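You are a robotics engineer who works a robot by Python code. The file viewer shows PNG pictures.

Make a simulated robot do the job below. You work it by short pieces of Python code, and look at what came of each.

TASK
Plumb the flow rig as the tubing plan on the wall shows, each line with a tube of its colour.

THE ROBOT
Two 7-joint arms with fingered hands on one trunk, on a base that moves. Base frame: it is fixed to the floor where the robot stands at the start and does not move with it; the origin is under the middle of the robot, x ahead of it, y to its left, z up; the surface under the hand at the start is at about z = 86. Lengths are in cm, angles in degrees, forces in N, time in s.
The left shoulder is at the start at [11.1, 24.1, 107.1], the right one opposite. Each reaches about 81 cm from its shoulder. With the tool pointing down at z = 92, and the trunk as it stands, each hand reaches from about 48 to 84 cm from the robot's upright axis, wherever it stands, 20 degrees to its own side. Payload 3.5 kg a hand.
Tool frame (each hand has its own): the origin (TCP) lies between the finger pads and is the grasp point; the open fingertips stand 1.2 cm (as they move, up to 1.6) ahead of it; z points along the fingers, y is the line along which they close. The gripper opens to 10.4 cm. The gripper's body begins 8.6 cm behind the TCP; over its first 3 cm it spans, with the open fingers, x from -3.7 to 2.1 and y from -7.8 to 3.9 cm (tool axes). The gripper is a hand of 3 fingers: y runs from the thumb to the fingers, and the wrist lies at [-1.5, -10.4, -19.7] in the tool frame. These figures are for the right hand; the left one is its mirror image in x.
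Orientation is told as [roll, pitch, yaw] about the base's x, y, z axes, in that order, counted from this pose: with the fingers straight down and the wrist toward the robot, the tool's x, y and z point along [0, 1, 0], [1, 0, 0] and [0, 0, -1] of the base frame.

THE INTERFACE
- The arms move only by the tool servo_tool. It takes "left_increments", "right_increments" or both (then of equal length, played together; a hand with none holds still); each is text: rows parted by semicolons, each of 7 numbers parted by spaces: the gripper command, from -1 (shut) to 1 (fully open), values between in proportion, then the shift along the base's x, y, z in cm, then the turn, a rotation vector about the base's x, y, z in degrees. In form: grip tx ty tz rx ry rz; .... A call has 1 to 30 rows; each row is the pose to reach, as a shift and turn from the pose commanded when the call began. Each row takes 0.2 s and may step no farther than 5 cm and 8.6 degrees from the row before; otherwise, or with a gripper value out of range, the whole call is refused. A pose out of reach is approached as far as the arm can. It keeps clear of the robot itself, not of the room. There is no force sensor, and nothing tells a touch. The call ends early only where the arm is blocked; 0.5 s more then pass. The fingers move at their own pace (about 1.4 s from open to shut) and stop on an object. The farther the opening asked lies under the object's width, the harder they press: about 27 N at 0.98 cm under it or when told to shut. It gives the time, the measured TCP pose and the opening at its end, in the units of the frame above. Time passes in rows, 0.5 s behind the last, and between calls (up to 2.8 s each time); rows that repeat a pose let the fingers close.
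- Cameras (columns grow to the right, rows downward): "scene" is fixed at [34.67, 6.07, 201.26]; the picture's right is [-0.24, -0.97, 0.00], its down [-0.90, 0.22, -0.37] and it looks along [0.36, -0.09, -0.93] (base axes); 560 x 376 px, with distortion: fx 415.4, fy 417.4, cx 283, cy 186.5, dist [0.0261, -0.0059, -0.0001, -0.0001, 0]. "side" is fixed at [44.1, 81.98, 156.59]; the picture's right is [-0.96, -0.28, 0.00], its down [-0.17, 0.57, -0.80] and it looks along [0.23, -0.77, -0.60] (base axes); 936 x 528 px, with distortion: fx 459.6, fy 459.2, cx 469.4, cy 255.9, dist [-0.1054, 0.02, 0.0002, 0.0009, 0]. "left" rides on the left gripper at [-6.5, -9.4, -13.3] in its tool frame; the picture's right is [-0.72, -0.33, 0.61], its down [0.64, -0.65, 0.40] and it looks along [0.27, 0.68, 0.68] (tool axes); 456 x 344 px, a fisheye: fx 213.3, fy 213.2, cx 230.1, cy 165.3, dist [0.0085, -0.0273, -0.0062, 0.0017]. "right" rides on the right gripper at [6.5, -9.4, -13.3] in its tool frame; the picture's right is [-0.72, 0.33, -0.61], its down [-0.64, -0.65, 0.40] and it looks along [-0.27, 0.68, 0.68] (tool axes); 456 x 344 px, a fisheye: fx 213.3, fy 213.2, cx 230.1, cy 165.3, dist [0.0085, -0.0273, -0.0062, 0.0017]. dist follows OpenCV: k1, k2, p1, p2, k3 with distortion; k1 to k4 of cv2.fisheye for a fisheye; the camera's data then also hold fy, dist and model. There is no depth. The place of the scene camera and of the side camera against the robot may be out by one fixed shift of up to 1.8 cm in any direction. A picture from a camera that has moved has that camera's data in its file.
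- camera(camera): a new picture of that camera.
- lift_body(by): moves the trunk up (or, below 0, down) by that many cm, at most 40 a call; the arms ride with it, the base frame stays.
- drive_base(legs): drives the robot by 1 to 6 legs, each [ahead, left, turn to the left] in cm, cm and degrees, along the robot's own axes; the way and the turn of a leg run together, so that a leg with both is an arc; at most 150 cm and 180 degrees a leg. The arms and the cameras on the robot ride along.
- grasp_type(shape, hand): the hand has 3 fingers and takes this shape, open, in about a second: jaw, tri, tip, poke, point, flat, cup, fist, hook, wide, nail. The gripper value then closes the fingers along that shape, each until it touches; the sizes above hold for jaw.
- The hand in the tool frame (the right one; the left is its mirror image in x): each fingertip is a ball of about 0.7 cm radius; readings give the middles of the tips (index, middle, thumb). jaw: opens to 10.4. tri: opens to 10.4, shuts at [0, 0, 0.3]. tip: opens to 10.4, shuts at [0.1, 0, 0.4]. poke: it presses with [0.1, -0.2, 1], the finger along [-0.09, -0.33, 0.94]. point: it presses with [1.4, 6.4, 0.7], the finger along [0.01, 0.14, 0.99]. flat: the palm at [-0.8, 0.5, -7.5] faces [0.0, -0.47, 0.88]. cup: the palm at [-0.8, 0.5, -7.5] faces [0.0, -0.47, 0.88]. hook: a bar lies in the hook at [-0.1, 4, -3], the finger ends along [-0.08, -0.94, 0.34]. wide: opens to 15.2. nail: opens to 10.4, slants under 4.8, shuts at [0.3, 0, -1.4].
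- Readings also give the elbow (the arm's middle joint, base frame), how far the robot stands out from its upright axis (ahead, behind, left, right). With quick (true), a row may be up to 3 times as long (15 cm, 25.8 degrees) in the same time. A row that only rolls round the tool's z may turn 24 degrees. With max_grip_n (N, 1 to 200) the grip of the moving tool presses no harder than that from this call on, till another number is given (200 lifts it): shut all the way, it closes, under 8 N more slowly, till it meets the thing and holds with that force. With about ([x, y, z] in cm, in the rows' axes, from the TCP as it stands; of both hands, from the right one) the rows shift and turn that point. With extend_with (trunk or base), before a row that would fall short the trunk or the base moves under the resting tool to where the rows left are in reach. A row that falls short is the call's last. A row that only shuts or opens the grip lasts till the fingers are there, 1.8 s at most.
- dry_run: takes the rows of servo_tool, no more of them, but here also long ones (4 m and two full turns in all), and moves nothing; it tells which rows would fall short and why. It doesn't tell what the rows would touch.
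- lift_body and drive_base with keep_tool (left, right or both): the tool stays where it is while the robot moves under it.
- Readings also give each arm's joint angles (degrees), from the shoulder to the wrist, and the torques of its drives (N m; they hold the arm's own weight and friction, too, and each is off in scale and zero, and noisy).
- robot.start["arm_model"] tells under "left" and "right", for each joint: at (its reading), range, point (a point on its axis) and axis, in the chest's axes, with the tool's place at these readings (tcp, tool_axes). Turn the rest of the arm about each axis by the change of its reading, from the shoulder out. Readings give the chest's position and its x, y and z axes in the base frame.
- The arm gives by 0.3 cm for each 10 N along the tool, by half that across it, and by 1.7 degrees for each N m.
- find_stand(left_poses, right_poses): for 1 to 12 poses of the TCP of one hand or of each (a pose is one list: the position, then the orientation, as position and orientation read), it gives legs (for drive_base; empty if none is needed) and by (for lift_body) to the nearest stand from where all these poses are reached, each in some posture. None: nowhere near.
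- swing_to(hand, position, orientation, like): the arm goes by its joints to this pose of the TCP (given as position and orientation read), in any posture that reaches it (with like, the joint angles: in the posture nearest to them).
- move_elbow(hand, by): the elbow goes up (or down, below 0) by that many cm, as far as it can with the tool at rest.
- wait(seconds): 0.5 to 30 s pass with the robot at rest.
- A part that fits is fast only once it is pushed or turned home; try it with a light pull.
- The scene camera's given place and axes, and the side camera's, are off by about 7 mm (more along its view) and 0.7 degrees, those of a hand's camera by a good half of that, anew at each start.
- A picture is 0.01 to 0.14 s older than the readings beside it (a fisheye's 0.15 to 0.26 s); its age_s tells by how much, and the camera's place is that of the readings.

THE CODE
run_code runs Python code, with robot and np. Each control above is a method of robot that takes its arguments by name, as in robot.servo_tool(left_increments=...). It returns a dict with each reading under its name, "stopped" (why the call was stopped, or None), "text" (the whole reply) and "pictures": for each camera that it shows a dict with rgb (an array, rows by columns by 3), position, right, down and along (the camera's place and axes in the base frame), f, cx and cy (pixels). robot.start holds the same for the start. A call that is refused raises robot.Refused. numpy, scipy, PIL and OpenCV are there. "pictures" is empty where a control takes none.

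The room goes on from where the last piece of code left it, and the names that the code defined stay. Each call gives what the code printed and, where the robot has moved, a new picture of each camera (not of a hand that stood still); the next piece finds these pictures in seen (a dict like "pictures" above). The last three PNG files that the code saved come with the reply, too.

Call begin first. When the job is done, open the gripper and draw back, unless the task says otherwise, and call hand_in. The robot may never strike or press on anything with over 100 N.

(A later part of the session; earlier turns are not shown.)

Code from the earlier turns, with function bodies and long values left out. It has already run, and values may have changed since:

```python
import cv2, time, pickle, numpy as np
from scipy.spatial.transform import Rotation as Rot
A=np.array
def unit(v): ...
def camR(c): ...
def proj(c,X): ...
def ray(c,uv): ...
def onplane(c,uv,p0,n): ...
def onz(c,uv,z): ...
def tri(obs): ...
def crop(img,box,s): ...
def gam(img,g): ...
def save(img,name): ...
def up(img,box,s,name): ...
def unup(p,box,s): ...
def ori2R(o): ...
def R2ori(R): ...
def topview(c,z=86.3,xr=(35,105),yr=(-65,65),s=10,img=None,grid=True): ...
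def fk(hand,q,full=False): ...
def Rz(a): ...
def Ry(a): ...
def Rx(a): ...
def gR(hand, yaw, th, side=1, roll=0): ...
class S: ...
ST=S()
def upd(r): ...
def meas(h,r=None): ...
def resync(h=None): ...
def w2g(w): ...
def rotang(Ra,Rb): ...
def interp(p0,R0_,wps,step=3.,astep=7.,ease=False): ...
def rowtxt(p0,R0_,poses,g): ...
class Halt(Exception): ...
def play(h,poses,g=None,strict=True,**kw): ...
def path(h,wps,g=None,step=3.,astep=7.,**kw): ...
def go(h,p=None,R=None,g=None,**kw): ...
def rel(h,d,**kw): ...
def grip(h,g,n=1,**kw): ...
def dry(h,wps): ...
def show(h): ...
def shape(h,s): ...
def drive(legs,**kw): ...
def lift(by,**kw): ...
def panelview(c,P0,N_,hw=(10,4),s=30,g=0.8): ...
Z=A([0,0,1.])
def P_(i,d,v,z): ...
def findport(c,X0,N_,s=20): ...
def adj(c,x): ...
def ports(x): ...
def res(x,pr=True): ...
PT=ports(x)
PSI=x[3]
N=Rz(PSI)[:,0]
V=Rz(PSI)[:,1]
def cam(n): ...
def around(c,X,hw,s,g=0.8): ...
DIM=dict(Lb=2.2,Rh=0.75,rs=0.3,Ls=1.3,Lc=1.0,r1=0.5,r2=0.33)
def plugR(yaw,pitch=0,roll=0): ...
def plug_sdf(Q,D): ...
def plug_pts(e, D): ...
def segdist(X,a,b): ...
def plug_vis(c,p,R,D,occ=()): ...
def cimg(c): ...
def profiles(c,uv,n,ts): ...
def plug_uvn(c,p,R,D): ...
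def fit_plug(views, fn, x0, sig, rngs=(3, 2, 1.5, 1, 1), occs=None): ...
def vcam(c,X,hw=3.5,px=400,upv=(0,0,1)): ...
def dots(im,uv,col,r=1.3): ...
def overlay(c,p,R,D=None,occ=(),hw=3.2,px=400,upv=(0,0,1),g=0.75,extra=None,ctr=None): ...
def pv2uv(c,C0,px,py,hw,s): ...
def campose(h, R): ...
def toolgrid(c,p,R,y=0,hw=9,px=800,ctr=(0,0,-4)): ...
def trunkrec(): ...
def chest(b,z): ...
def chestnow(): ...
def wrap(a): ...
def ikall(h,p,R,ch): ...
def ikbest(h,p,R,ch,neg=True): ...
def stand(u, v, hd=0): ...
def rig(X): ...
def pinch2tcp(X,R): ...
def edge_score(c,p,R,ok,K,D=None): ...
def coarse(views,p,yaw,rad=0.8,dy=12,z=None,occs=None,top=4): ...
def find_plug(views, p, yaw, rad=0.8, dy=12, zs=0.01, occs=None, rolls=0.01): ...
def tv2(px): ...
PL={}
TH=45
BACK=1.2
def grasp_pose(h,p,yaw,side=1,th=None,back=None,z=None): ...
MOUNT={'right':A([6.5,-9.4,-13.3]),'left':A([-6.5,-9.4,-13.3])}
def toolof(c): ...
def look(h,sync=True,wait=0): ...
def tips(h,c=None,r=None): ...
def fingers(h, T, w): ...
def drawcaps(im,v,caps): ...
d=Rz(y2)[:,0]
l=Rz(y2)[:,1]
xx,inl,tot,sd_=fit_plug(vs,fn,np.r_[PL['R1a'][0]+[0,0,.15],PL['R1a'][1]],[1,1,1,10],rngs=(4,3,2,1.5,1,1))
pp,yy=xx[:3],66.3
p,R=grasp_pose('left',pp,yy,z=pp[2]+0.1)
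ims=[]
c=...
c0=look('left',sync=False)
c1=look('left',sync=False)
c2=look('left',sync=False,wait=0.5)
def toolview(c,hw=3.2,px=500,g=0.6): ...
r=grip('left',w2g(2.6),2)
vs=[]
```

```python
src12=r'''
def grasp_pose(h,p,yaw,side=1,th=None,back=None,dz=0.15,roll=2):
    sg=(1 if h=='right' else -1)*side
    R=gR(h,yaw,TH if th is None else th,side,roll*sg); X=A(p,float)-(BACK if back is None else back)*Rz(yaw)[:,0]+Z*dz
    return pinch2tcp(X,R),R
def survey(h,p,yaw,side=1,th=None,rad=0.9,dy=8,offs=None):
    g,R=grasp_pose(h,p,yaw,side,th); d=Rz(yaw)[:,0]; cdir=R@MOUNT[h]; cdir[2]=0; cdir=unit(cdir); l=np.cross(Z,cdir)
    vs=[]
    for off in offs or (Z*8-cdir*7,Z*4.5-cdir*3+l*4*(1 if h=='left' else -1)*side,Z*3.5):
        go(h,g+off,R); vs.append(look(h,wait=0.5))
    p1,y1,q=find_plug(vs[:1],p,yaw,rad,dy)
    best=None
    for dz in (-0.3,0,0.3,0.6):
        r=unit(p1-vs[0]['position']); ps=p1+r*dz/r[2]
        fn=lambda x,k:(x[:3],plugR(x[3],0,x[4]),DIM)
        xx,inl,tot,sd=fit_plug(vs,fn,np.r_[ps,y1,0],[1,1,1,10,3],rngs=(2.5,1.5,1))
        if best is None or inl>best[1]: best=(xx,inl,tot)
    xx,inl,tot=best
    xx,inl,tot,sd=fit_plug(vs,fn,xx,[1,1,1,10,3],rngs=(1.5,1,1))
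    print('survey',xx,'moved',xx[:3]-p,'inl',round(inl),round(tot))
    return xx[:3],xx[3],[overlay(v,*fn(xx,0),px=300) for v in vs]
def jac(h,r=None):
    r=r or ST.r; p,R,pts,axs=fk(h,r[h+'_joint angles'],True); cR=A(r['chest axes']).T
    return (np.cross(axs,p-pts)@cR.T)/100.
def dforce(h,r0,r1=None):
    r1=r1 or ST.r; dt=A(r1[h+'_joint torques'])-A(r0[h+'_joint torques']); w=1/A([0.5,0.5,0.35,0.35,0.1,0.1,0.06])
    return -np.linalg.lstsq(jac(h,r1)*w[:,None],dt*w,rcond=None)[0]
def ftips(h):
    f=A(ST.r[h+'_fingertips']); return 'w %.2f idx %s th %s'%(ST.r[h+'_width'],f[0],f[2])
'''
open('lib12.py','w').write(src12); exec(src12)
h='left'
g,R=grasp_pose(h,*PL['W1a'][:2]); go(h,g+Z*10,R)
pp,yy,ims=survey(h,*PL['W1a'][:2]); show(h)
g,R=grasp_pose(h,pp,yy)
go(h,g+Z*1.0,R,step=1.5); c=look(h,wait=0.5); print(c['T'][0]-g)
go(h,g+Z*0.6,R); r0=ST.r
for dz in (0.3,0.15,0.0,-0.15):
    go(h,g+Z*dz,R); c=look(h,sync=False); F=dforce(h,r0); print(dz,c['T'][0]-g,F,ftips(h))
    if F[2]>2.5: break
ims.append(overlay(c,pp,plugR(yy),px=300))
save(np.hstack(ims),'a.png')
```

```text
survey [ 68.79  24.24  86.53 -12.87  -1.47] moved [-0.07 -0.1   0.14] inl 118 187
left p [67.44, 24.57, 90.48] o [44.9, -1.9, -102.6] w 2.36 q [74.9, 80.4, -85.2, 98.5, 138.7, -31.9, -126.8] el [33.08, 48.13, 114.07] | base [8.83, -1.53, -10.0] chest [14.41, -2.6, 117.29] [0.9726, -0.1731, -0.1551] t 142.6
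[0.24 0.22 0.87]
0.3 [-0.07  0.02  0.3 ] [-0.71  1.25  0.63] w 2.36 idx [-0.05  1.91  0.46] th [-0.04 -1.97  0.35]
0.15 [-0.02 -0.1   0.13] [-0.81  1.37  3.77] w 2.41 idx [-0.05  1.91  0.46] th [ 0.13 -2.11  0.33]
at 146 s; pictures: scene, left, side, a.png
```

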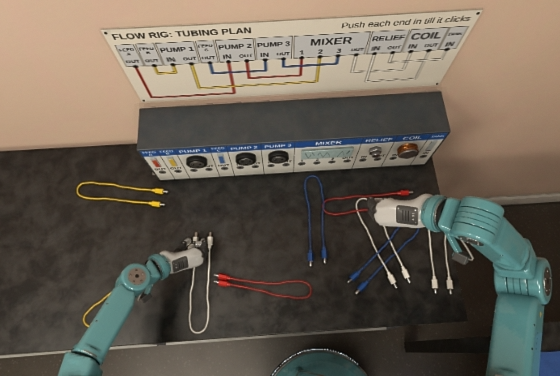

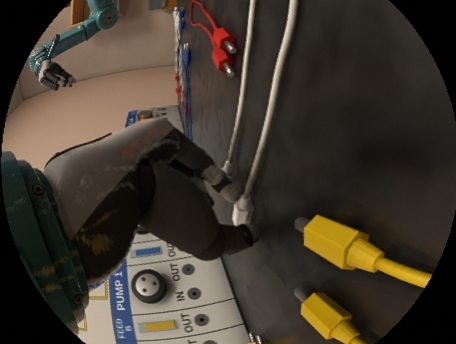

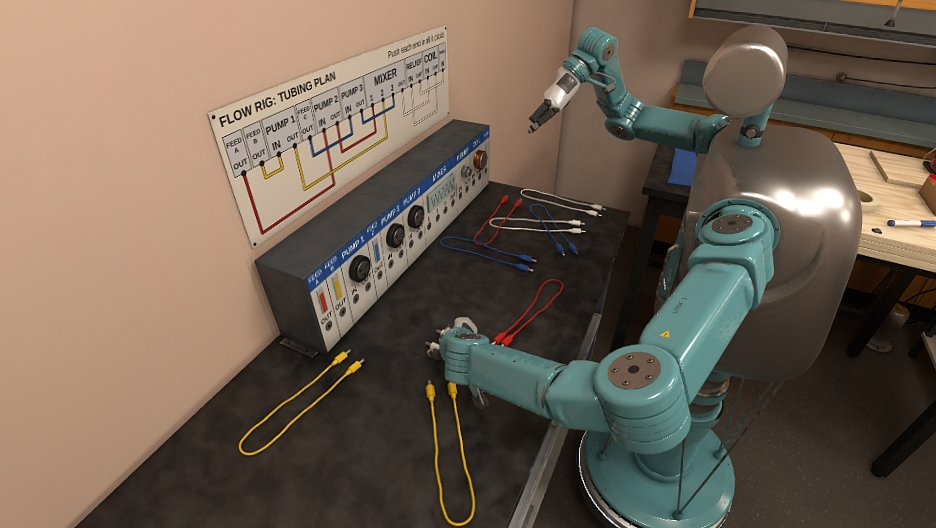

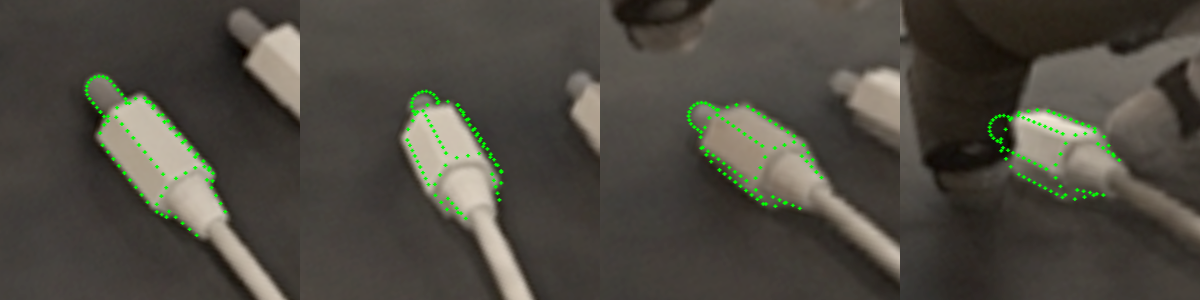

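```python
c0=look(h,sync=False)
r=grip(h,-1,1,max_grip_n=5); print(ftips(h),r['t']); 
r=grip(h,-1,3); print(ftips(h),r['t'])
c1=look(h,sync=False)
rel(h,[0,0,1.6],step=0.8); print(ftips(h))
c2=look(h,sync=False,wait=0.5); print(ftips(h))
save(np.hstack([toolview(c) for c in (c0,c1,c2)]),'a.png')
```

```text
w 0.43 idx [-0.06  1.25  0.58] th [ 0.02 -1.53  0.41] 146.6
w 0.50 idx [-0.05  1.06  0.49] th [ 0.09 -1.42  0.33] 147.6
w 0.40 idx [-0.24  0.49  0.26] th [ 0.05 -0.98  0.21]
w 0.00 idx [-0.18  0.38  0.37] th [-0.01 -0.77  0.28]
at 149 s; pictures: scene, left, side, a.png
```

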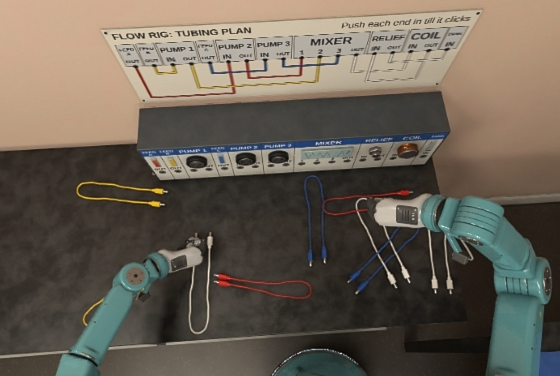

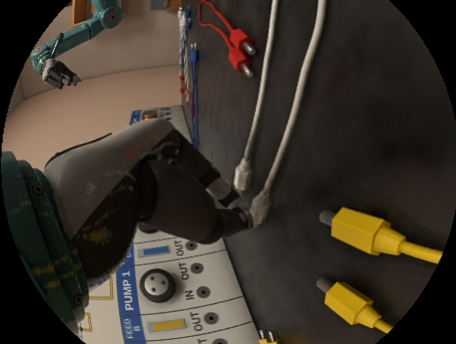

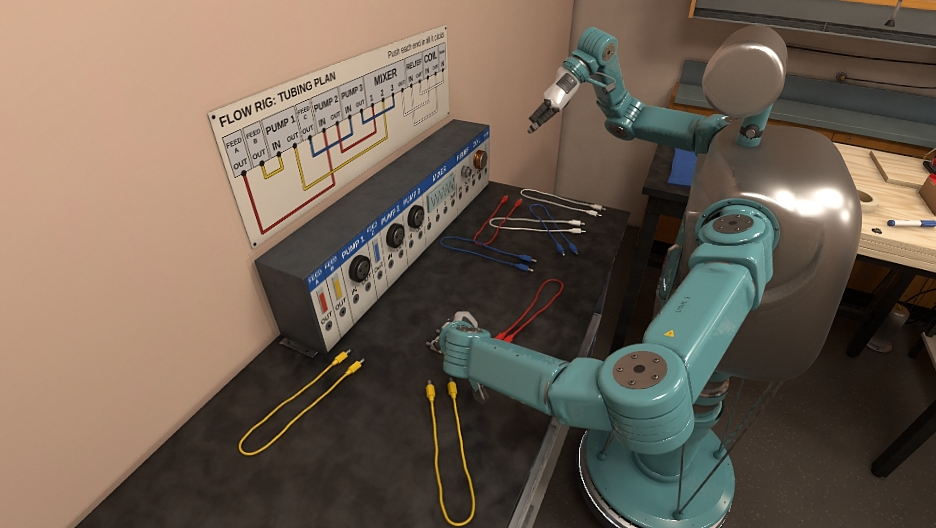

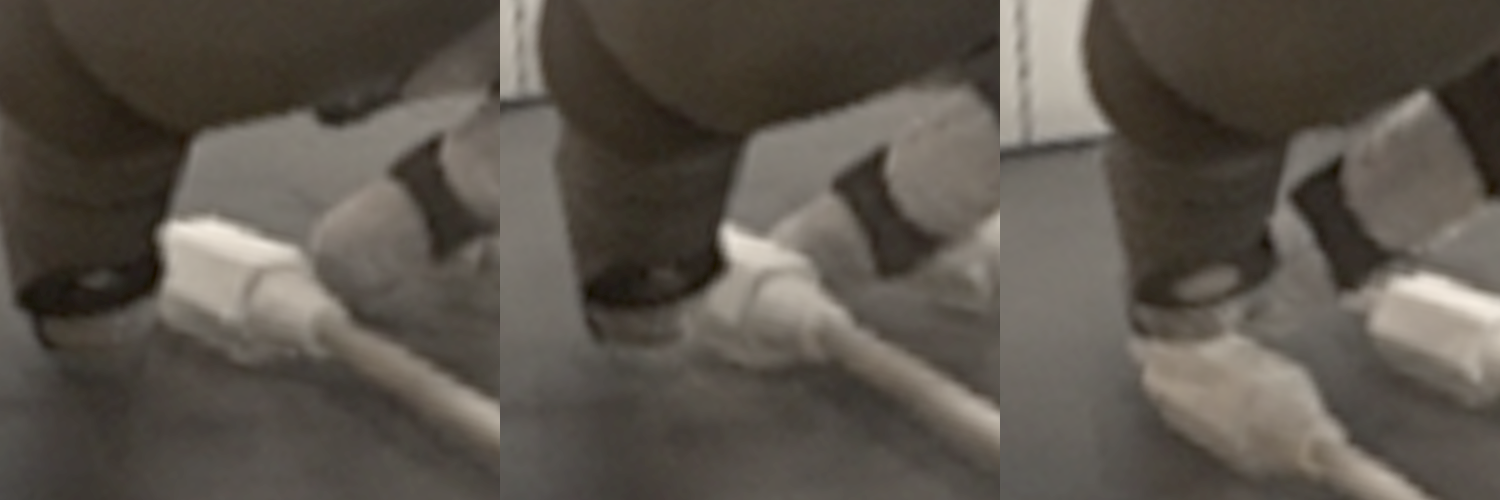

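```python
src13=r'''
def body(h,p,R,E=None):
    m=1 if h=='right' else -1
    L=[([0,1.6,0],[0,3.2,-3],1.2),([-0.8,3,-3],[-0.6,2.5,-9],2.0),([0,-1.6,0],[0,-3,-3],1.2),([0,-3,-4],[0,-4,-9],2.0),([-0.8,1,-9],[-0.8,-4,-12],3.0),([-1.5,-5.5,-13.2],[-1.5,-10.4,-19.7],4.4),([-1.5,-10.4,-19.7],[-1.5,-10.4,-19.7],5.5),([6.8,-10.2,-14.1],[6.8,-10.2,-14.1],2.4),([6,-10,-14.5],[0,-8,-16],1.5)]
    out=[(p+R@(A(a,float)*[m,1,1]),p+R@(A(b,float)*[m,1,1]),r) for a,b,r in L]
    if E is not None: out.append((out[6][0],A(E,float),5.2))
    return out
def capspts(caps,n=6):
    f=np.linspace(0,1,n)[:,None]
    return np.vstack([a+(b-a)*f for a,b,r in caps]),np.repeat([r for a,b,r in caps],n)
def capsep(c1,c2):
    X,r=capspts(c1); return min((segdist(X,a,b)-r-rr).min() for a,b,rr in c2)
def envclear(caps,skip=0):
    X,r=capspts(caps[skip:]); q=rig(X); u,v,z=q.T
    tab=np.where(u<49,z-85.8,np.hypot(u-49,np.maximum(z-85.8,0)))
    box=np.linalg.norm(np.maximum(np.stack([u-np.where(z>95,2.3,0),np.abs(v+37.4)-40.2,z-106.3],1),0),axis=1)
    wall=u+13.0
    return (np.minimum(np.minimum(tab,box),wall)-r).min()
def other(h): return 'left' if h=='right' else 'right'
def nowbody(h): return body(h,*ST.cmd[h],ST.r[h+'_elbow'])
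def plan_view(h,X,dirs,dists,ob=None,clear=2.0,ch=None,near=True):
    ch=ch or chestnow(); ob=ob or nowbody(other(h)); MR=MOUNT[h+'R']; m=1 if h=='right' else -1; out=[]
    pix=[(150,170),(110,170),(75,170),(170,90),(120,90),(150,250),(110,260),(230,70),(190,290)]
    ref=dict(position=np.zeros(3),right=MR[:,0],down=MR[:,1],along=MR[:,2],f=213.3,fy=213.2,cx=230.1,cy=165.3,dist=A([0.0085,-0.0273,-0.0062,0.0017]),model='fisheye')
    for di,dv in enumerate(dirs):
      dv=unit(dv)
      for px in pix:
        t=ray(ref,(230+(px[0]-230)*m,px[1])); ax=np.cross(t,dv); Ra=Rot.from_rotvec(unit(ax)*np.arctan2(np.linalg.norm(ax),t@dv)).as_matrix()
        for ro in range(0,360,15):
          R=Rot.from_rotvec(dv*np.radians(ro)).as_matrix()@Ra
          for D in dists:
            p=X-dv*D-R@MOUNT[h]; b=body(h,p,R); e=envclear(b)
            if e<clear: continue
            s=capsep(b,ob)
            if s<clear: continue
            q,mg,E=ikbest(h,p,R,ch)
            if mg<8: continue
            b=body(h,p,R,E); s=capsep(b,ob); e=envclear(b)
            if min(s,e)<clear: continue
            sc_=min(mg,30)*0.15+min(s,5)*0.5+min(e,4)*0.5-0.6*D-di*0.7-(rotang(R,ST.cmd[h][1])*0.03 if near else 0)
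            out.append((sc_,p,R,dict(di=di,D=D,px=px,mg=round(float(mg)),sep=round(float(s),1),env=round(float(e),1),rot=round(rotang(R,ST.cmd[h][1]))))); break
    out.sort(key=lambda t:-t[0]); return out
def pathclear(h,wps,skip=0,ob=None):
    ob=ob or nowbody(other(h)); ps=interp(*ST.cmd[h],wps,2,5)
    return round(min(capsep(body(h,p,R),ob) for p,R in ps),1),round(min(envclear(body(h,p,R),skip) for p,R in ps),1)
def sgo(h,wps,skip=0,lim=0.8,**kw):
    s,e=pathclear(h,wps,skip)
    if s<lim or e<lim: print('path not clear',s,e); raise Halt()
    t=dry(h,wps)['text']
    if not t.startswith('every'): print('dry:',t[:500]); raise Halt()
    return path(h,wps,**kw)
'''
open('lib13.py','w').write(src13); exec(src13)
grip(h,w2g(2.6),2,max_grip_n=200); rel(h,[0,0,8])
sgo('left',[(A([58,2,106.]),gR('left',PSI-70,60))]); grip('left',w2g(1.5))
p,R=ST.cmd['left']
t0=time.time()
for nm,dv in [('+x',R[:,0]),('-x',-R[:,0]),('-z',-R[:,2])]:
    o=plan_view('right',p,[dv],[9,11,14]); print(nm,dv,[t[3] for t in o[:2]],time.time()-t0); globals()['o'+nm[1]+('p' if nm[0]=='+' else 'm')]=o
```

```text
+x [ 0.09 -0.49  0.87] [] 0.5080270767211914
-x [-0.09  0.49 -0.87] [{'di': 0, 'D': 9, 'px': (75, 170), 'mg': 29, 'sep': 5.3, 'env': 8.1, 'rot': 91}, {'di': 0, 'D': 9, 'px': (75, 170), 'mg': 25, 'sep': 5.3, 'env': 7.0, 'rot': 77}] 1.6700019836425781
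-z [-0.16  0.85  0.5 ] [{'di': 0, 'D': 9, 'px': (120, 90), 'mg': 30, 'sep': 6.2, 'env': 11.6, 'rot': 99}, {'di': 0, 'D': 9, 'px': (170, 90), 'mg': 34, 'sep': 4.2, 'env': 12.4, 'rot': 88}] 2.6502816677093506
at 155 s; pictures: scene, left, side
```

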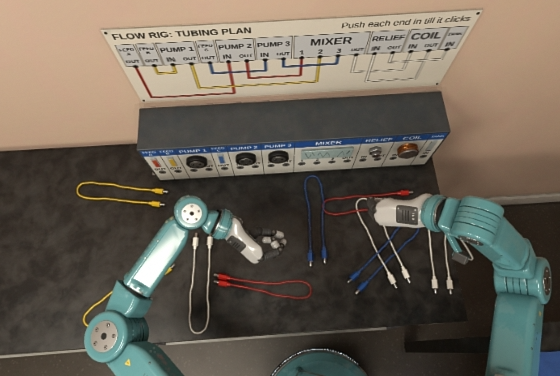

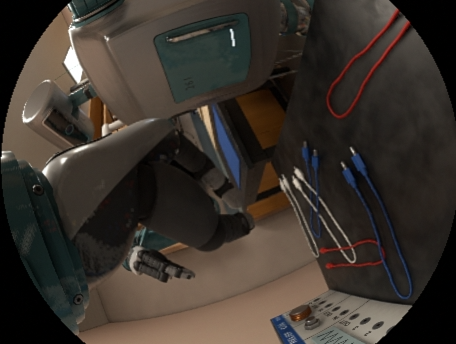

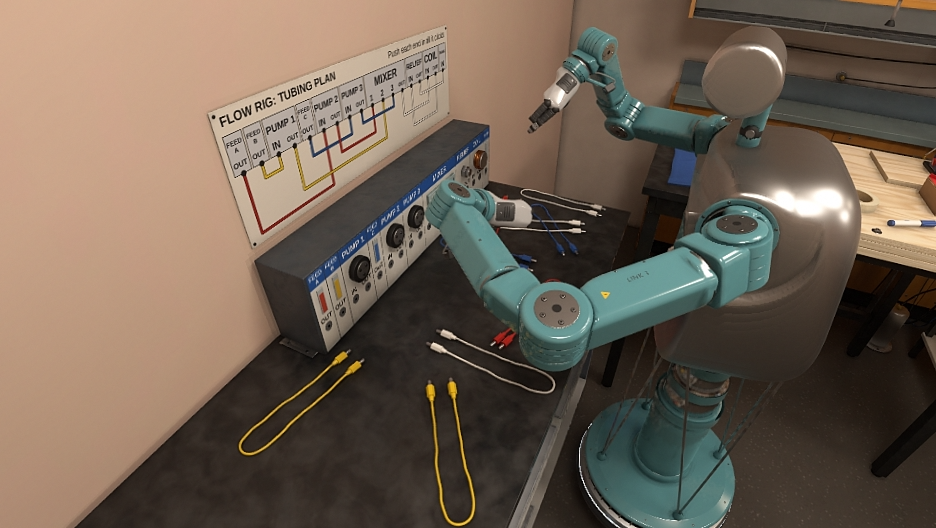

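```python
def orthoview(c,T,ax1,ax2,ctr=(0,0,0),hw=4,px=520,g=0.6,grid=True):
    p,R=T; s=px/2/hw; yy,xx=np.mgrid[:px,:px]; a1=R@A(ax1,float); a2=R@A(ax2,float); C=p+R@A(ctr,float)
    X=C+((xx.ravel()-px/2)/s)[:,None]*a1+((yy.ravel()-px/2)/s)[:,None]*a2
    uv=proj(c,X).astype(np.float32); im=gam(cv2.remap(c['rgb'],uv[:,0].reshape(px,px),uv[:,1].reshape(px,px),cv2.INTER_CUBIC),g).copy()
    if grid:
        dots(im,A([[px/2+i*s,px/2+j*s] for i in range(-int(hw),int(hw)+1) for j in range(-int(hw),int(hw)+1)]),(0,255,0)); dots(im,A([px/2,px/2]),(255,0,0),3)
    return im
def goview(h,o,retreat=8):
    for t in o[:25]:
        for wps in ([(t[1],t[2])],[(ST.cmd[h][0]+A([-3,-retreat if h=='right' else retreat,3]),t[2]),(t[1],t[2])],[(t[1]+A([-3,-retreat if h=='right' else retreat,5]),t[2]),(t[1],t[2])]):
            s,e=pathclear(h,wps)
            if min(s,e)>1.5 and dry(h,wps)['text'].startswith('every'):
                path(h,wps); print('view',t[3]); return True
    print('no view'); return False
rows=[]
for o,ax in [(oxm,([0,1,0],[0,0,1])),(ozm,([0,1,0],[-1,0,0]))]:
    if not goview('right',o): continue
    row=[]
    for s,w in [('tip',1.5),('nail',1.5),('jaw',1.5)]:
        if s!=ST.r['left_shape']:
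            pass
        row.append(None)
    cl=look('left',wait=0.5); cr=look('right'); print(ftips('left'))
    rows.append(orthoview(cr,cl['T'],*ax,px=700))
save(np.hstack(rows),'a.png')
```

```text
view {'di': 0, 'D': 9, 'px': (75, 170), 'mg': 29, 'sep': 5.3, 'env': 8.1, 'rot': 91}
w 1.36 idx [-0.02  1.39  0.44] th [ 0.06 -1.48  0.36]
view {'di': 0, 'D': 9, 'px': (120, 90), 'mg': 30, 'sep': 6.2, 'env': 11.6, 'rot': 99}
w 1.36 idx [-0.02  1.39  0.44] th [ 0.06 -1.48  0.36]
at 165 s; pictures: scene, right, side, a.png
```

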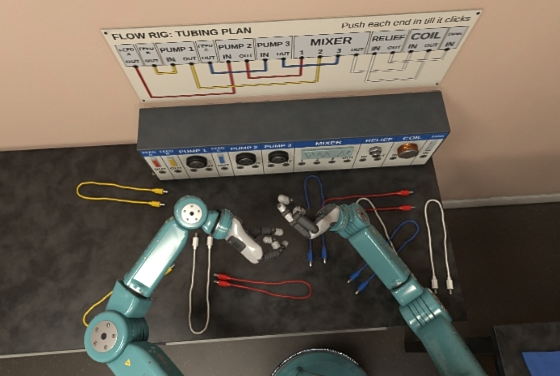

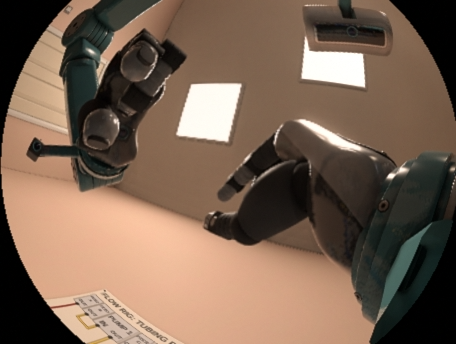

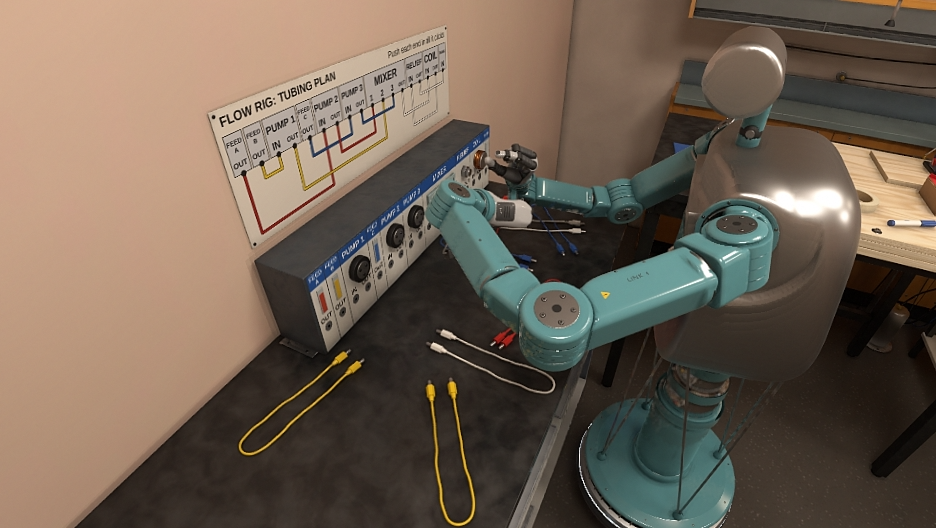

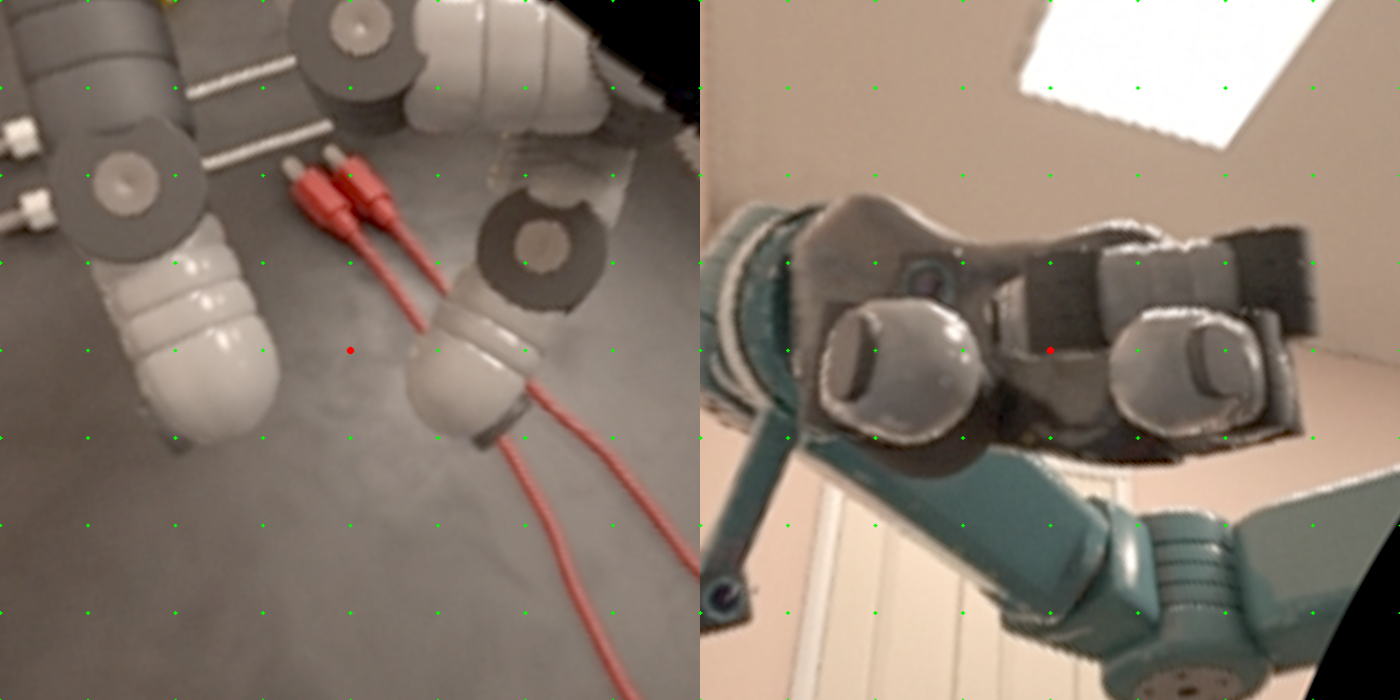

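```python
pa,Ra=ST.cmd['left']
rowsA=[];rowsB=[]
def shots(ax,out):
    for s,w in [('nail',1.5),('nail',3.0),('tri',1.5)]:
        if s!=ST.r['left_shape']:
            rel('right',(ST.cmd['right'][0]+ST.cmd['right'][1]@MOUNT['right']-pa)*0.0+[0,-5,0]); shape('left',s); grip('left',w2g(w)); rel('right',[0,5,0])
        else: grip('left',w2g(w))
        cl=look('left',wait=0.5); cr=look('right'); print(s,ftips('left'))
        out.append(orthoview(cr,cl['T'],*ax,px=530,ctr=(0,0,-1)))
shots(([0,1,0],[-1,0,0]),rowsB)
goview('right',oxm)
shots(([0,1,0],[0,0,1]),rowsA)
save(np.vstack([np.hstack(rowsA),np.hstack(rowsB)]),'a.png')
```

```text
nail w 1.54 idx [-0.24  1.52 -1.38] th [-0.25 -1.69 -1.49]
nail w 2.97 idx [-0.16  2.24 -1.33] th [-0.22 -2.34 -1.57]
tri w 1.62 idx [-0.8   1.56  0.44] th [ 0.   -1.63  0.35]
view {'di': 0, 'D': 9, 'px': (75, 170), 'mg': 29, 'sep': 5.3, 'env': 8.1, 'rot': 91}
nail w 1.55 idx [-0.34  1.55 -1.41] th [-0.33 -1.66 -1.48]
nail w 2.99 idx [-0.17  2.25 -1.38] th [-0.2  -2.34 -1.52]
tri w 1.53 idx [-0.93  1.39  0.42] th [-0.03 -1.55  0.19]
at 196 s; pictures: scene, right, side, a.png
```

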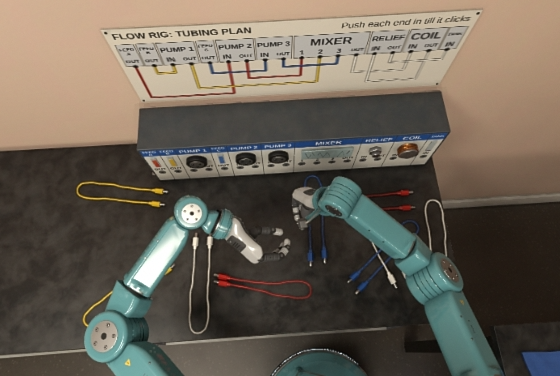

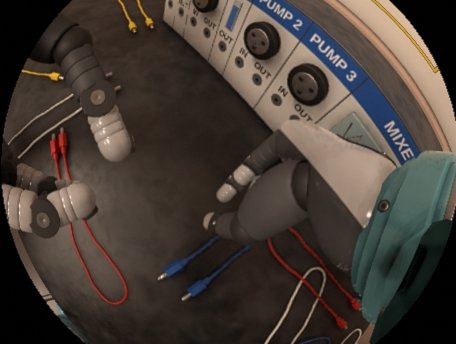

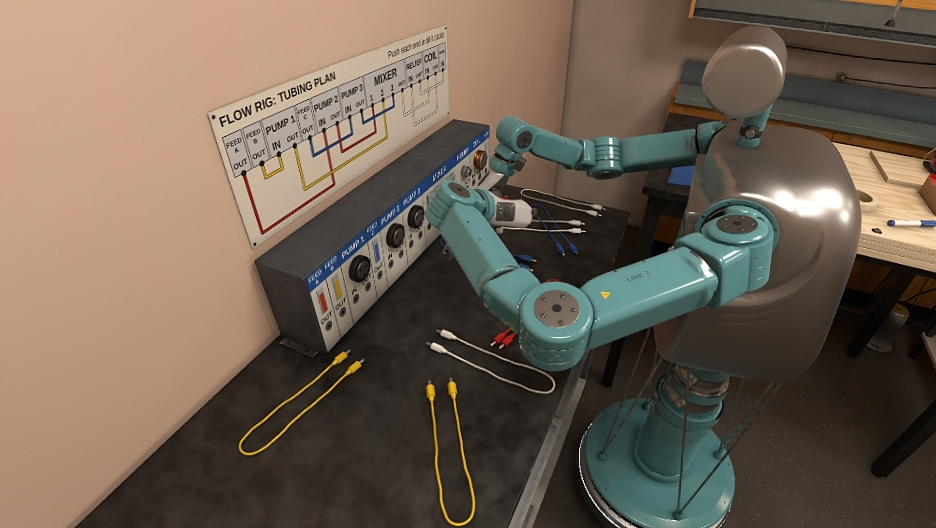

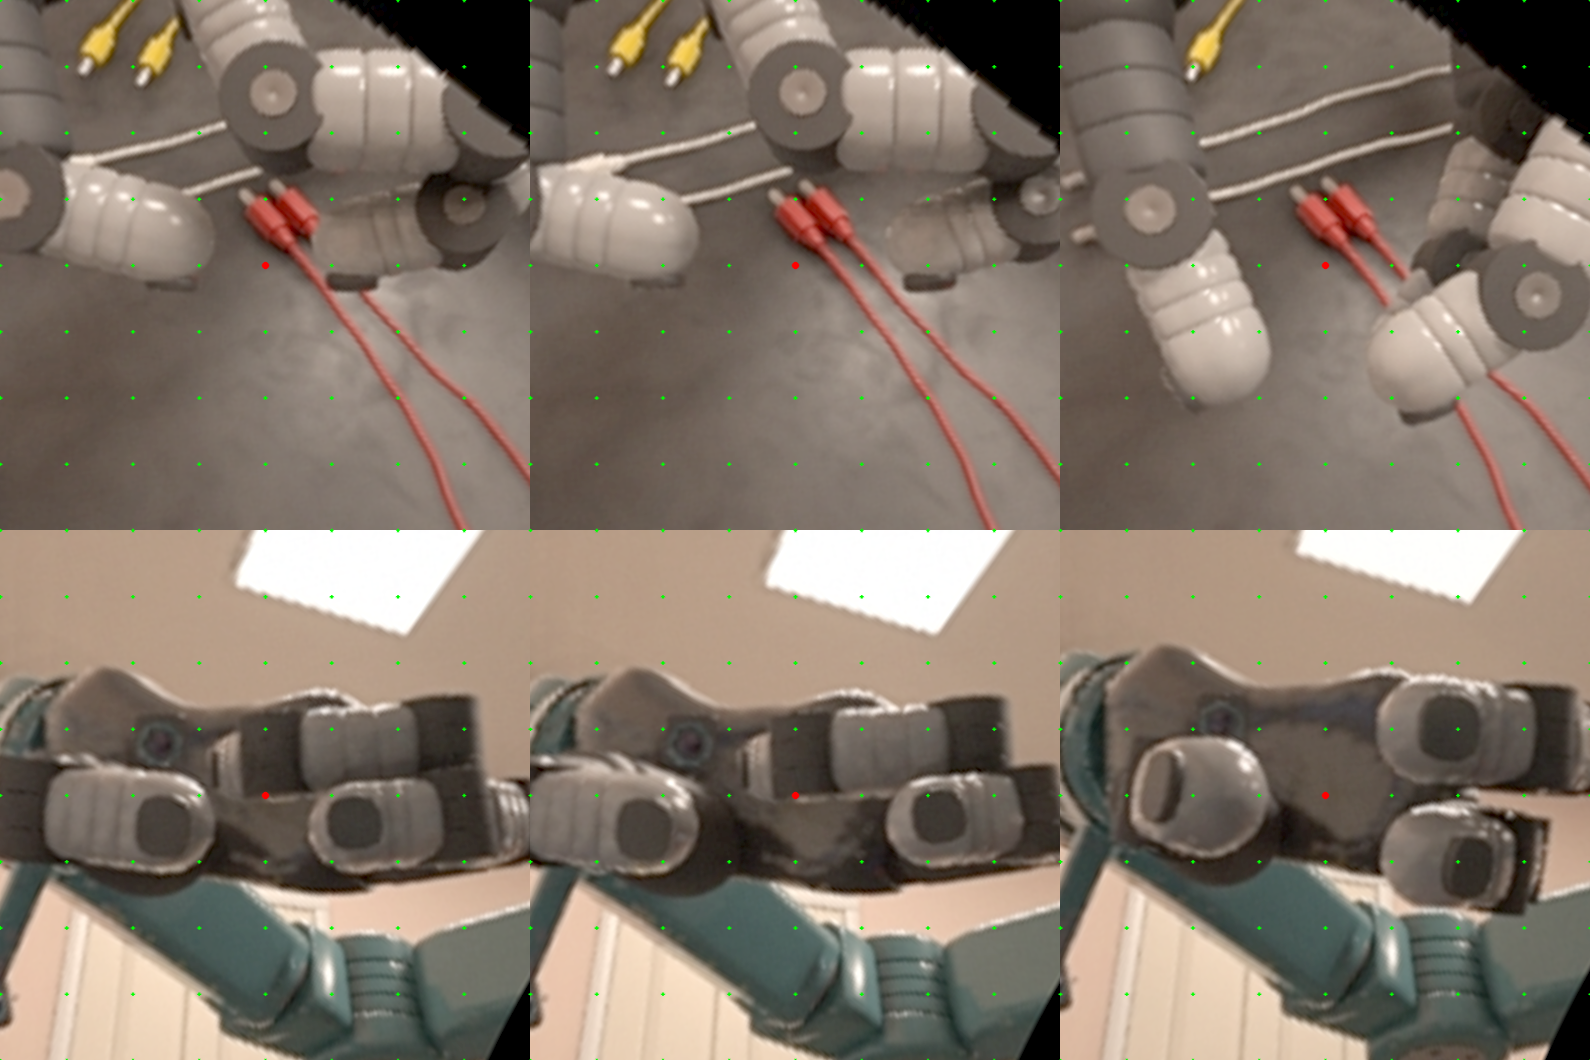

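```python
sgo('right',[(A([60,-25,112.]),ST.cmd['right'][1])]); sgo('right',[(A([60,-20,110.]),gR('right',PSI,40))])
shape('left','tip'); grip('left',w2g(2.6))
h='left'
g,R=grasp_pose(h,pp,yy); sgo(h,[(g+Z*10,R)])
pp,yy,ims=survey(h,pp,yy)
g,R=grasp_pose(h,pp,yy)
q,mg,E=ikbest(h,g,R,chestnow())
ob=body(h,g,R,ST.r['left_elbow'])
X=pp-1.1*Rz(yy)[:,0]
for nm,az in [('behind',0),('b15',15),('front',180),('f165',165),('f150',150)]:
    dirs=[Rz(yy+az)@Ry(el)[:,0] for el in (12,20,28)]
    o=plan_view('right',X,dirs,[9,12,16,20],ob=ob,clear=1.0); print(nm,[t[3] for t in o[:2]]); globals()['o_'+nm]=o
save(np.hstack(ims),'a.png')
```

```text
survey [ 68.49  24.37  86.57 -13.99  -0.91] moved [-0.3   0.12  0.03] inl 161 193
behind []
b15 []
front []
f165 []
f150 []
at 211 s; pictures: scene, right, left, side, a.png
```

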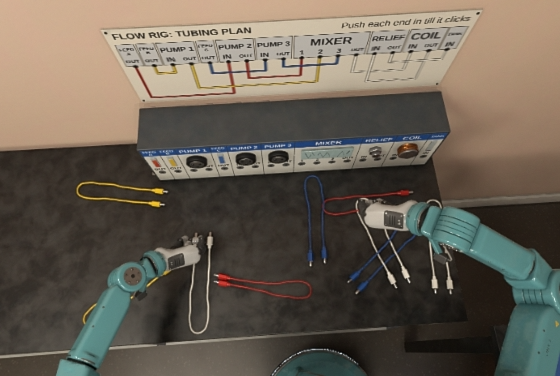

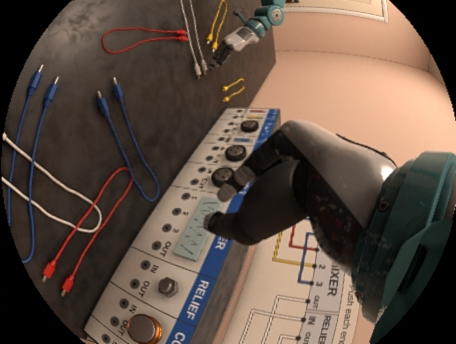

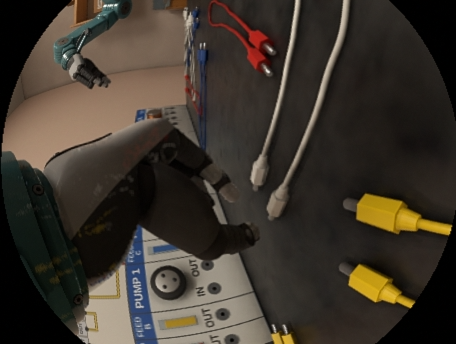

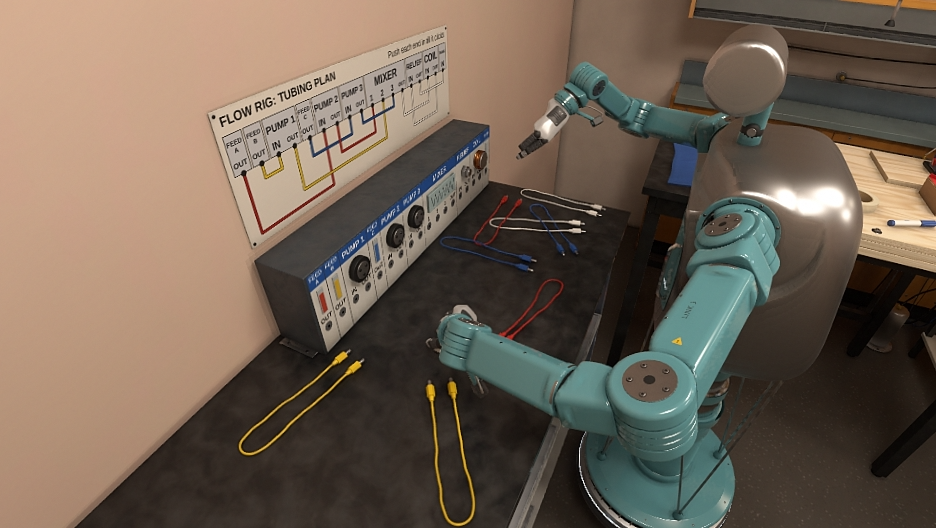

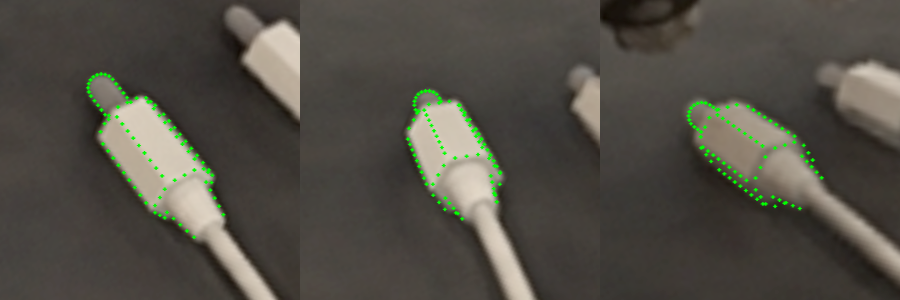

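```python
for v_ in (-25,-10):
  ch=chest(stand(72.5,v_),112)
  q,mg,E=ikbest(h,g,R,ch); ob=body(h,g,R,E); print(v_,mg)
  for az in (0,20,45,90,135,160):
    dirs=[Rz(yy+az)@Ry(el)[:,0] for el in (15,25)]
    o=plan_view('right',X,dirs,[10,15,22],ob=ob,clear=1.0,ch=ch); print('  ',az,[t[3] for t in o[:1]])
```

```text
-25 21.808986043722484
   0 []
   20 [{'di': 1, 'D': 15, 'px': (75, 170), 'mg': 23, 'sep': 2.5, 'env': 4.4, 'rot': 63}]
   45 [{'di': 1, 'D': 10, 'px': (110, 170), 'mg': 25, 'sep': 1.2, 'env': 2.5, 'rot': 35}]
   90 [{'di': 1, 'D': 10, 'px': (120, 90), 'mg': 21, 'sep': 3.1, 'env': 2.5, 'rot': 29}]
   135 [{'di': 0, 'D': 22, 'px': (230, 70), 'mg': 16, 'sep': 3.8, 'env': 2.5, 'rot': 109}]
   160 []
-10 25.13457098939699
   0 [{'di': 1, 'D': 15, 'px': (120, 90), 'mg': 14, 'sep': 1.3, 'env': 1.9, 'rot': 93}]
   20 [{'di': 1, 'D': 15, 'px': (110, 170), 'mg': 23, 'sep': 1.1, 'env': 4.6, 'rot': 50}]
   45 [{'di': 1, 'D': 10, 'px': (110, 170), 'mg': 42, 'sep': 1.2, 'env': 2.5, 'rot': 35}]
   90 [{'di': 1, 'D': 10, 'px': (120, 90), 'mg': 33, 'sep': 3.1, 'env': 2.5, 'rot': 29}]
   135 [{'di': 0, 'D': 15, 'px': (230, 70), 'mg': 22, 'sep': 2.9, 'env': 2.1, 'rot': 65}]
   160 []
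at 211 s; pictures: none, as the robot has not moved
```

```python
src14=r'''
def goto_stand(u,v,hd=0,**kw):
    b=A(ST.r['robot x, y, heading']); t=stand(u,v,hd); d=Rz(-b[2])@A([t[0]-b[0],t[1]-b[1],0]); dh=t[2]-b[2]
    legs=[[float(d[0]),float(d[1]),0.]]
    if abs(dh)>0.8: legs.append([0.,0.,float(dh)])
    drive(legs,**kw); b=ST.r['robot x, y, heading']; print('stand',rig([b[0],b[1],0])[:2],b[2]-PSI)
def set_trunk(z,**kw):
    dz=z-ST.r['chest position'][2]
    if abs(dz)>0.8: lift(float(dz),**kw)
def basev(): b=ST.r['robot x, y, heading']; return rig([b[0],b[1],0])[1]
def W(u,v,z): X=PT[0]-u*N+v*V; X[2]=z; return X
def park(h,z=112,u=24):
    sg=1 if h=='left' else -1; p,R=ST.cmd[h]; t=W(u,basev()+sg*20,z)
    sgo(h,[(A([p[0],p[1],max(p[2],z-6)])-(N*6 if rig(p)[0]<10 else 0),R),(t,gR(h,PSI,40))],skip=0,lim=-0.7)
'''
open('lib14.py','w').write(src14); exec(src14)
park('left'); park('right')
goto_stand(72.5,-15); set_trunk(112)
sgo(h,[(g+Z*10,R)])
pp,yy,ims=survey(h,pp,yy)
g,R=grasp_pose(h,pp,yy,roll=1)
X=pp-1.1*Rz(yy)[:,0]
ob=body(h,g,R,ST.r['left_elbow'])+nowbody(h)
o=plan_view('right',X,[Rz(yy+az)@Ry(el)[:,0] for az in (30,40,50) for el in (20,27)],[11,14],ob=ob,clear=1.6); print([t[3] for t in o[:2]])
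goview('right',o)
cr=look('right',wait=0.5)
ims.append(overlay(cr,pp,plugR(yy),px=300))
save(np.hstack(ims),'a.png')
```

```text
drive None [  8.83  -1.52 -10.  ] -> [14.47, 26.75, -10.0]
stand [ 71.96 -15.19] -0.40793612015112934
lift None [21.35, 25.57, 111.86] [0.9633, -0.1699, -0.2077] [-21.4, 54.0]
survey [ 68.43  24.57  86.8  -13.84   1.59] moved [-0.06  0.2   0.23] inl 141 176
[{'di': 0, 'D': 14, 'px': (75, 170), 'mg': 29, 'sep': 3.0, 'env': 3.2, 'rot': 79}, {'di': 2, 'D': 11, 'px': (75, 170), 'mg': 38, 'sep': 2.0, 'env': 2.1, 'rot': 68}]
STOP stopped in row 9 (right hand): the arm was blocked; the commanded pose is now the measured one at [65.87  7.96 98.76] want [71.24 15.3  92.2 ] 34.77714604382154
t: 227.9
left_position: [67.3, 24.72, 90.61]
left_orientation: [44.9, -2.1, -104.2]
left_width: 2.81
left_shape: tip
left_fingertips: [[0.03, 2.1, 0.4], [0.88, -0.44, -4.73], [-0.01, -2.11, 0.23]]
left_joint angles: [60.9, 42.2, -54.8, 124.1, 50.3, -54.8, -37.9]
left_joint torques: [9.13, 2.48, 6.69, 2.37, -0.24, 0.78, 0.05]
left_elbow: [49.63, 64.03, 97.2]
right_position: [65.87, 7.96, 98.76]
right_orientation: [-35.6, -33.1, 50.7]
right_width: 1.58
right_shape: tip
right_fingertips: [[0.06, 1.54, 0.43], [-0.83, -0.41, -4.63], [0.03, -1.65, 0.3]]
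right_joint angles: [44.8, 36.4, -34.0, 134.5,
Traceback (most recent call last):
  File "code31", line 26, in <module>
    goview('right',o)
    ~~~~~~^^^^^^^^^^^
  File "code27", line 14, in goview
    path(h,wps); print('view',t[3]); return True
    ~~~~^^^^^^^
Halt
at 228 s; pictures: scene, right, side
```

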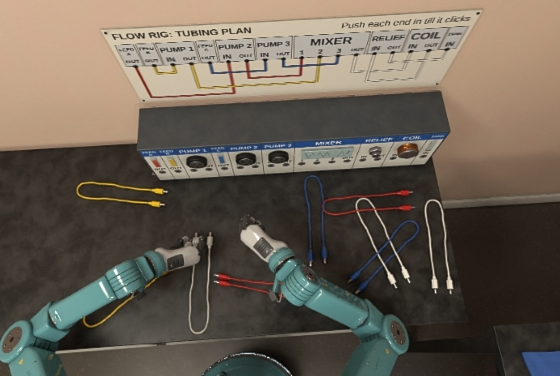

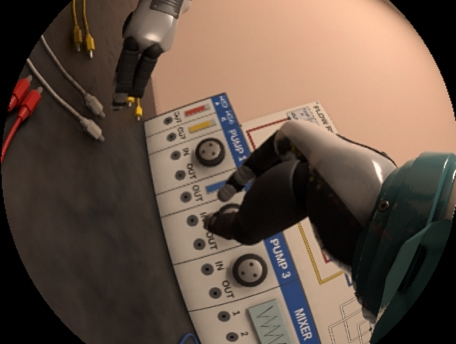

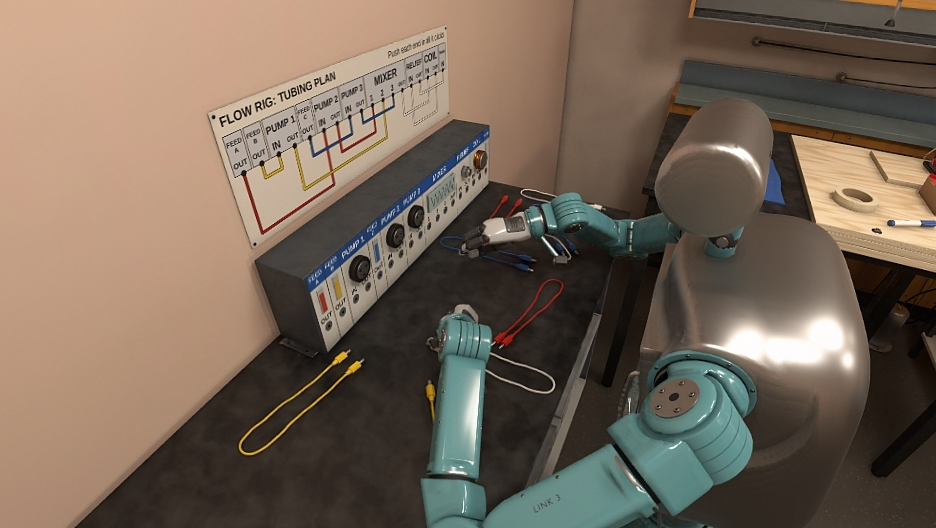

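```python
print(ST.r['text']); print(rig(ST.r['right_elbow']),rig(ST.r['left_elbow']))
```

```text
t: 227.9
left_position: [67.3, 24.72, 90.61]
left_orientation: [44.9, -2.1, -104.2]
left_width: 2.81
left_shape: tip
left_fingertips: [[0.03, 2.1, 0.4], [0.88, -0.44, -4.73], [-0.01, -2.11, 0.23]]
left_joint angles: [60.9, 42.2, -54.8, 124.1, 50.3, -54.8, -37.9]
left_joint torques: [9.13, 2.48, 6.69, 2.37, -0.24, 0.78, 0.05]
left_elbow: [49.63, 64.03, 97.2]
right_position: [65.87, 7.96, 98.76]
right_orientation: [-35.6, -33.1, 50.7]
right_width: 1.58
right_shape: tip
right_fingertips: [[0.06, 1.54, 0.43], [-0.83, -0.41, -4.63], [0.03, -1.65, 0.3]]
right_joint angles: [44.8, 36.4, -34.0, 134.5, 23.0, -58.6, 2.2]
right_joint torques: [6.21, 1.19, 3.85, 2.56, -0.38, 0.74, 0.16]
right_elbow: [32.13, -17.72, 91.28]
right joints allow a turn about the tool's z of: [70.0, -280.0]
trunk travel left (down, up): [-21.3, 54.1]
robot x, y, heading: [14.48, 26.8, -10.0]
stands out: [56.4, 24.0, 50.0, 48.0]
chest position: [21.35, 25.58, 111.77]
chest axes: [[0.9634, -0.17, -0.2073], [0.1737, 0.9848, -0.0007], [0.2043, -0.0353, 0.9783]]
stopped in row 9 (right hand): the arm was blocked; the commanded pose is now the measured one
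[ 47.13 -56.09  91.28] [43.5  27.43 97.2 ]
at 228 s; pictures: none, as the robot has not moved
```

```python
src15=r'''
def elbow(h,by):
    r=upd(robot.move_elbow(hand=h,by=float(by))); print('  elbow',h,'->',r[h+'_elbow'][2],r['stopped'] or '')
    return r
def simq(h,poses):
    q=A(ST.r[h+'_joint angles'],float); cp,cR=chestnow(); out=[]
    for p,R in poses:
        pc=cR.T@(p-cp); Rc=cR.T@R
        for it in range(3):
            pk,Rk,pts,axs=fk(h,q,True); J=np.vstack([np.cross(axs,pk-pts).T,axs.T*20])
            e=np.r_[pc-pk,Rot.from_matrix(Rc@Rk.T).as_rotvec()*20]
            q=q+np.degrees(J.T@np.linalg.solve(J@J.T+1.0*np.eye(6),e))
        out.append((q.copy(),cp+cR@fk(h,q,True)[2][3]))
    return out
ELMIN=100.
play0=play
def play(h,poses,g=None,guard=True,**kw):
    p0,R0_=ST.cmd[h]
    if not guard or max(np.linalg.norm(p-p0)+rotang(R,R0_)*0.4 for p,R in poses)<3.0: return play0(h,poses,g,**kw)
    i=0; tried=-1
    while i<len(poses):
        ez=ST.r[h+'_elbow'][2]; pr=A([e[2] for q,e in simq(h,poses[i:i+8])])
        low=min(pr[:4].min(),ez)
        if low<ELMIN and tried<i:
            tried=i; elbow(h,min(12,ELMIN+5-low)); continue
        n=int(np.clip((ez-93)/1.8,1,8)); 
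        while n>1 and pr[:n].min()<ELMIN-3: n-=1
        if pr[0]<95 and pr[0]<ez: print('elbow too low',ez,pr); raise Halt()
        r=play0(h,poses[i:i+n],g,**kw); i+=n
    return r
'''
open('lib15.py','w').write(src15); exec(src15)
resync('right')
elbow('right',10); elbow('left',8); show('right'); show('left')
set_trunk(120,keep_tool='both'); show('right'); show('left')
```

```text
elbow right -> 101.71 
  elbow left -> 104.76 
right p [66.04, 7.82, 98.68] o [-35.7, -33.1, 50.6] w 1.58 q [68.5, 51.7, -62.6, 134.3, 14.8, -50.5, 30.2] el [33.16, -23.09, 101.33] | base [14.48, 26.8, -10.0] chest [21.5, 25.51, 111.98] [0.9634, -0.1699, -0.2073] t 230.4
left p [67.33, 24.65, 90.58] o [44.8, -2.0, -104.2] w 2.81 q [82.5, 48.5, -80.7, 124.1, 47.7, -41.4, -22.3] el [51.88, 65.88, 104.76] | base [14.48, 26.8, -10.0] chest [21.5, 25.51, 111.98] [0.9634, -0.1699, -0.2073] t 230.4
lift None [18.95, 26.11, 119.6] [0.9757, -0.1721, -0.1353] [-29.3, 46.1]
right p [65.99, 7.84, 98.58] o [-35.5, -33.0, 50.7] w 1.58 q [55.4, 49.2, -66.3, 123.8, 0.3, -39.4, 34.2] el [29.28, -21.71, 105.51] | base [14.48, 26.8, -10.0] chest [18.95, 26.11, 119.6] [0.9757, -0.1721, -0.1353] t 232.4
left p [67.31, 24.64, 90.59] o [44.8, -2.0, -104.2] w 2.81 q [72.2, 44.9, -86.4, 112.6, 40.2, -30.6, -24.0] el [49.01, 64.75, 109.08] | base [14.48, 26.8, -10.0] chest [18.95, 26.11, 119.6] [0.9757, -0.1721, -0.1353] t 232.4
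at 232 s; pictures: scene, side
```

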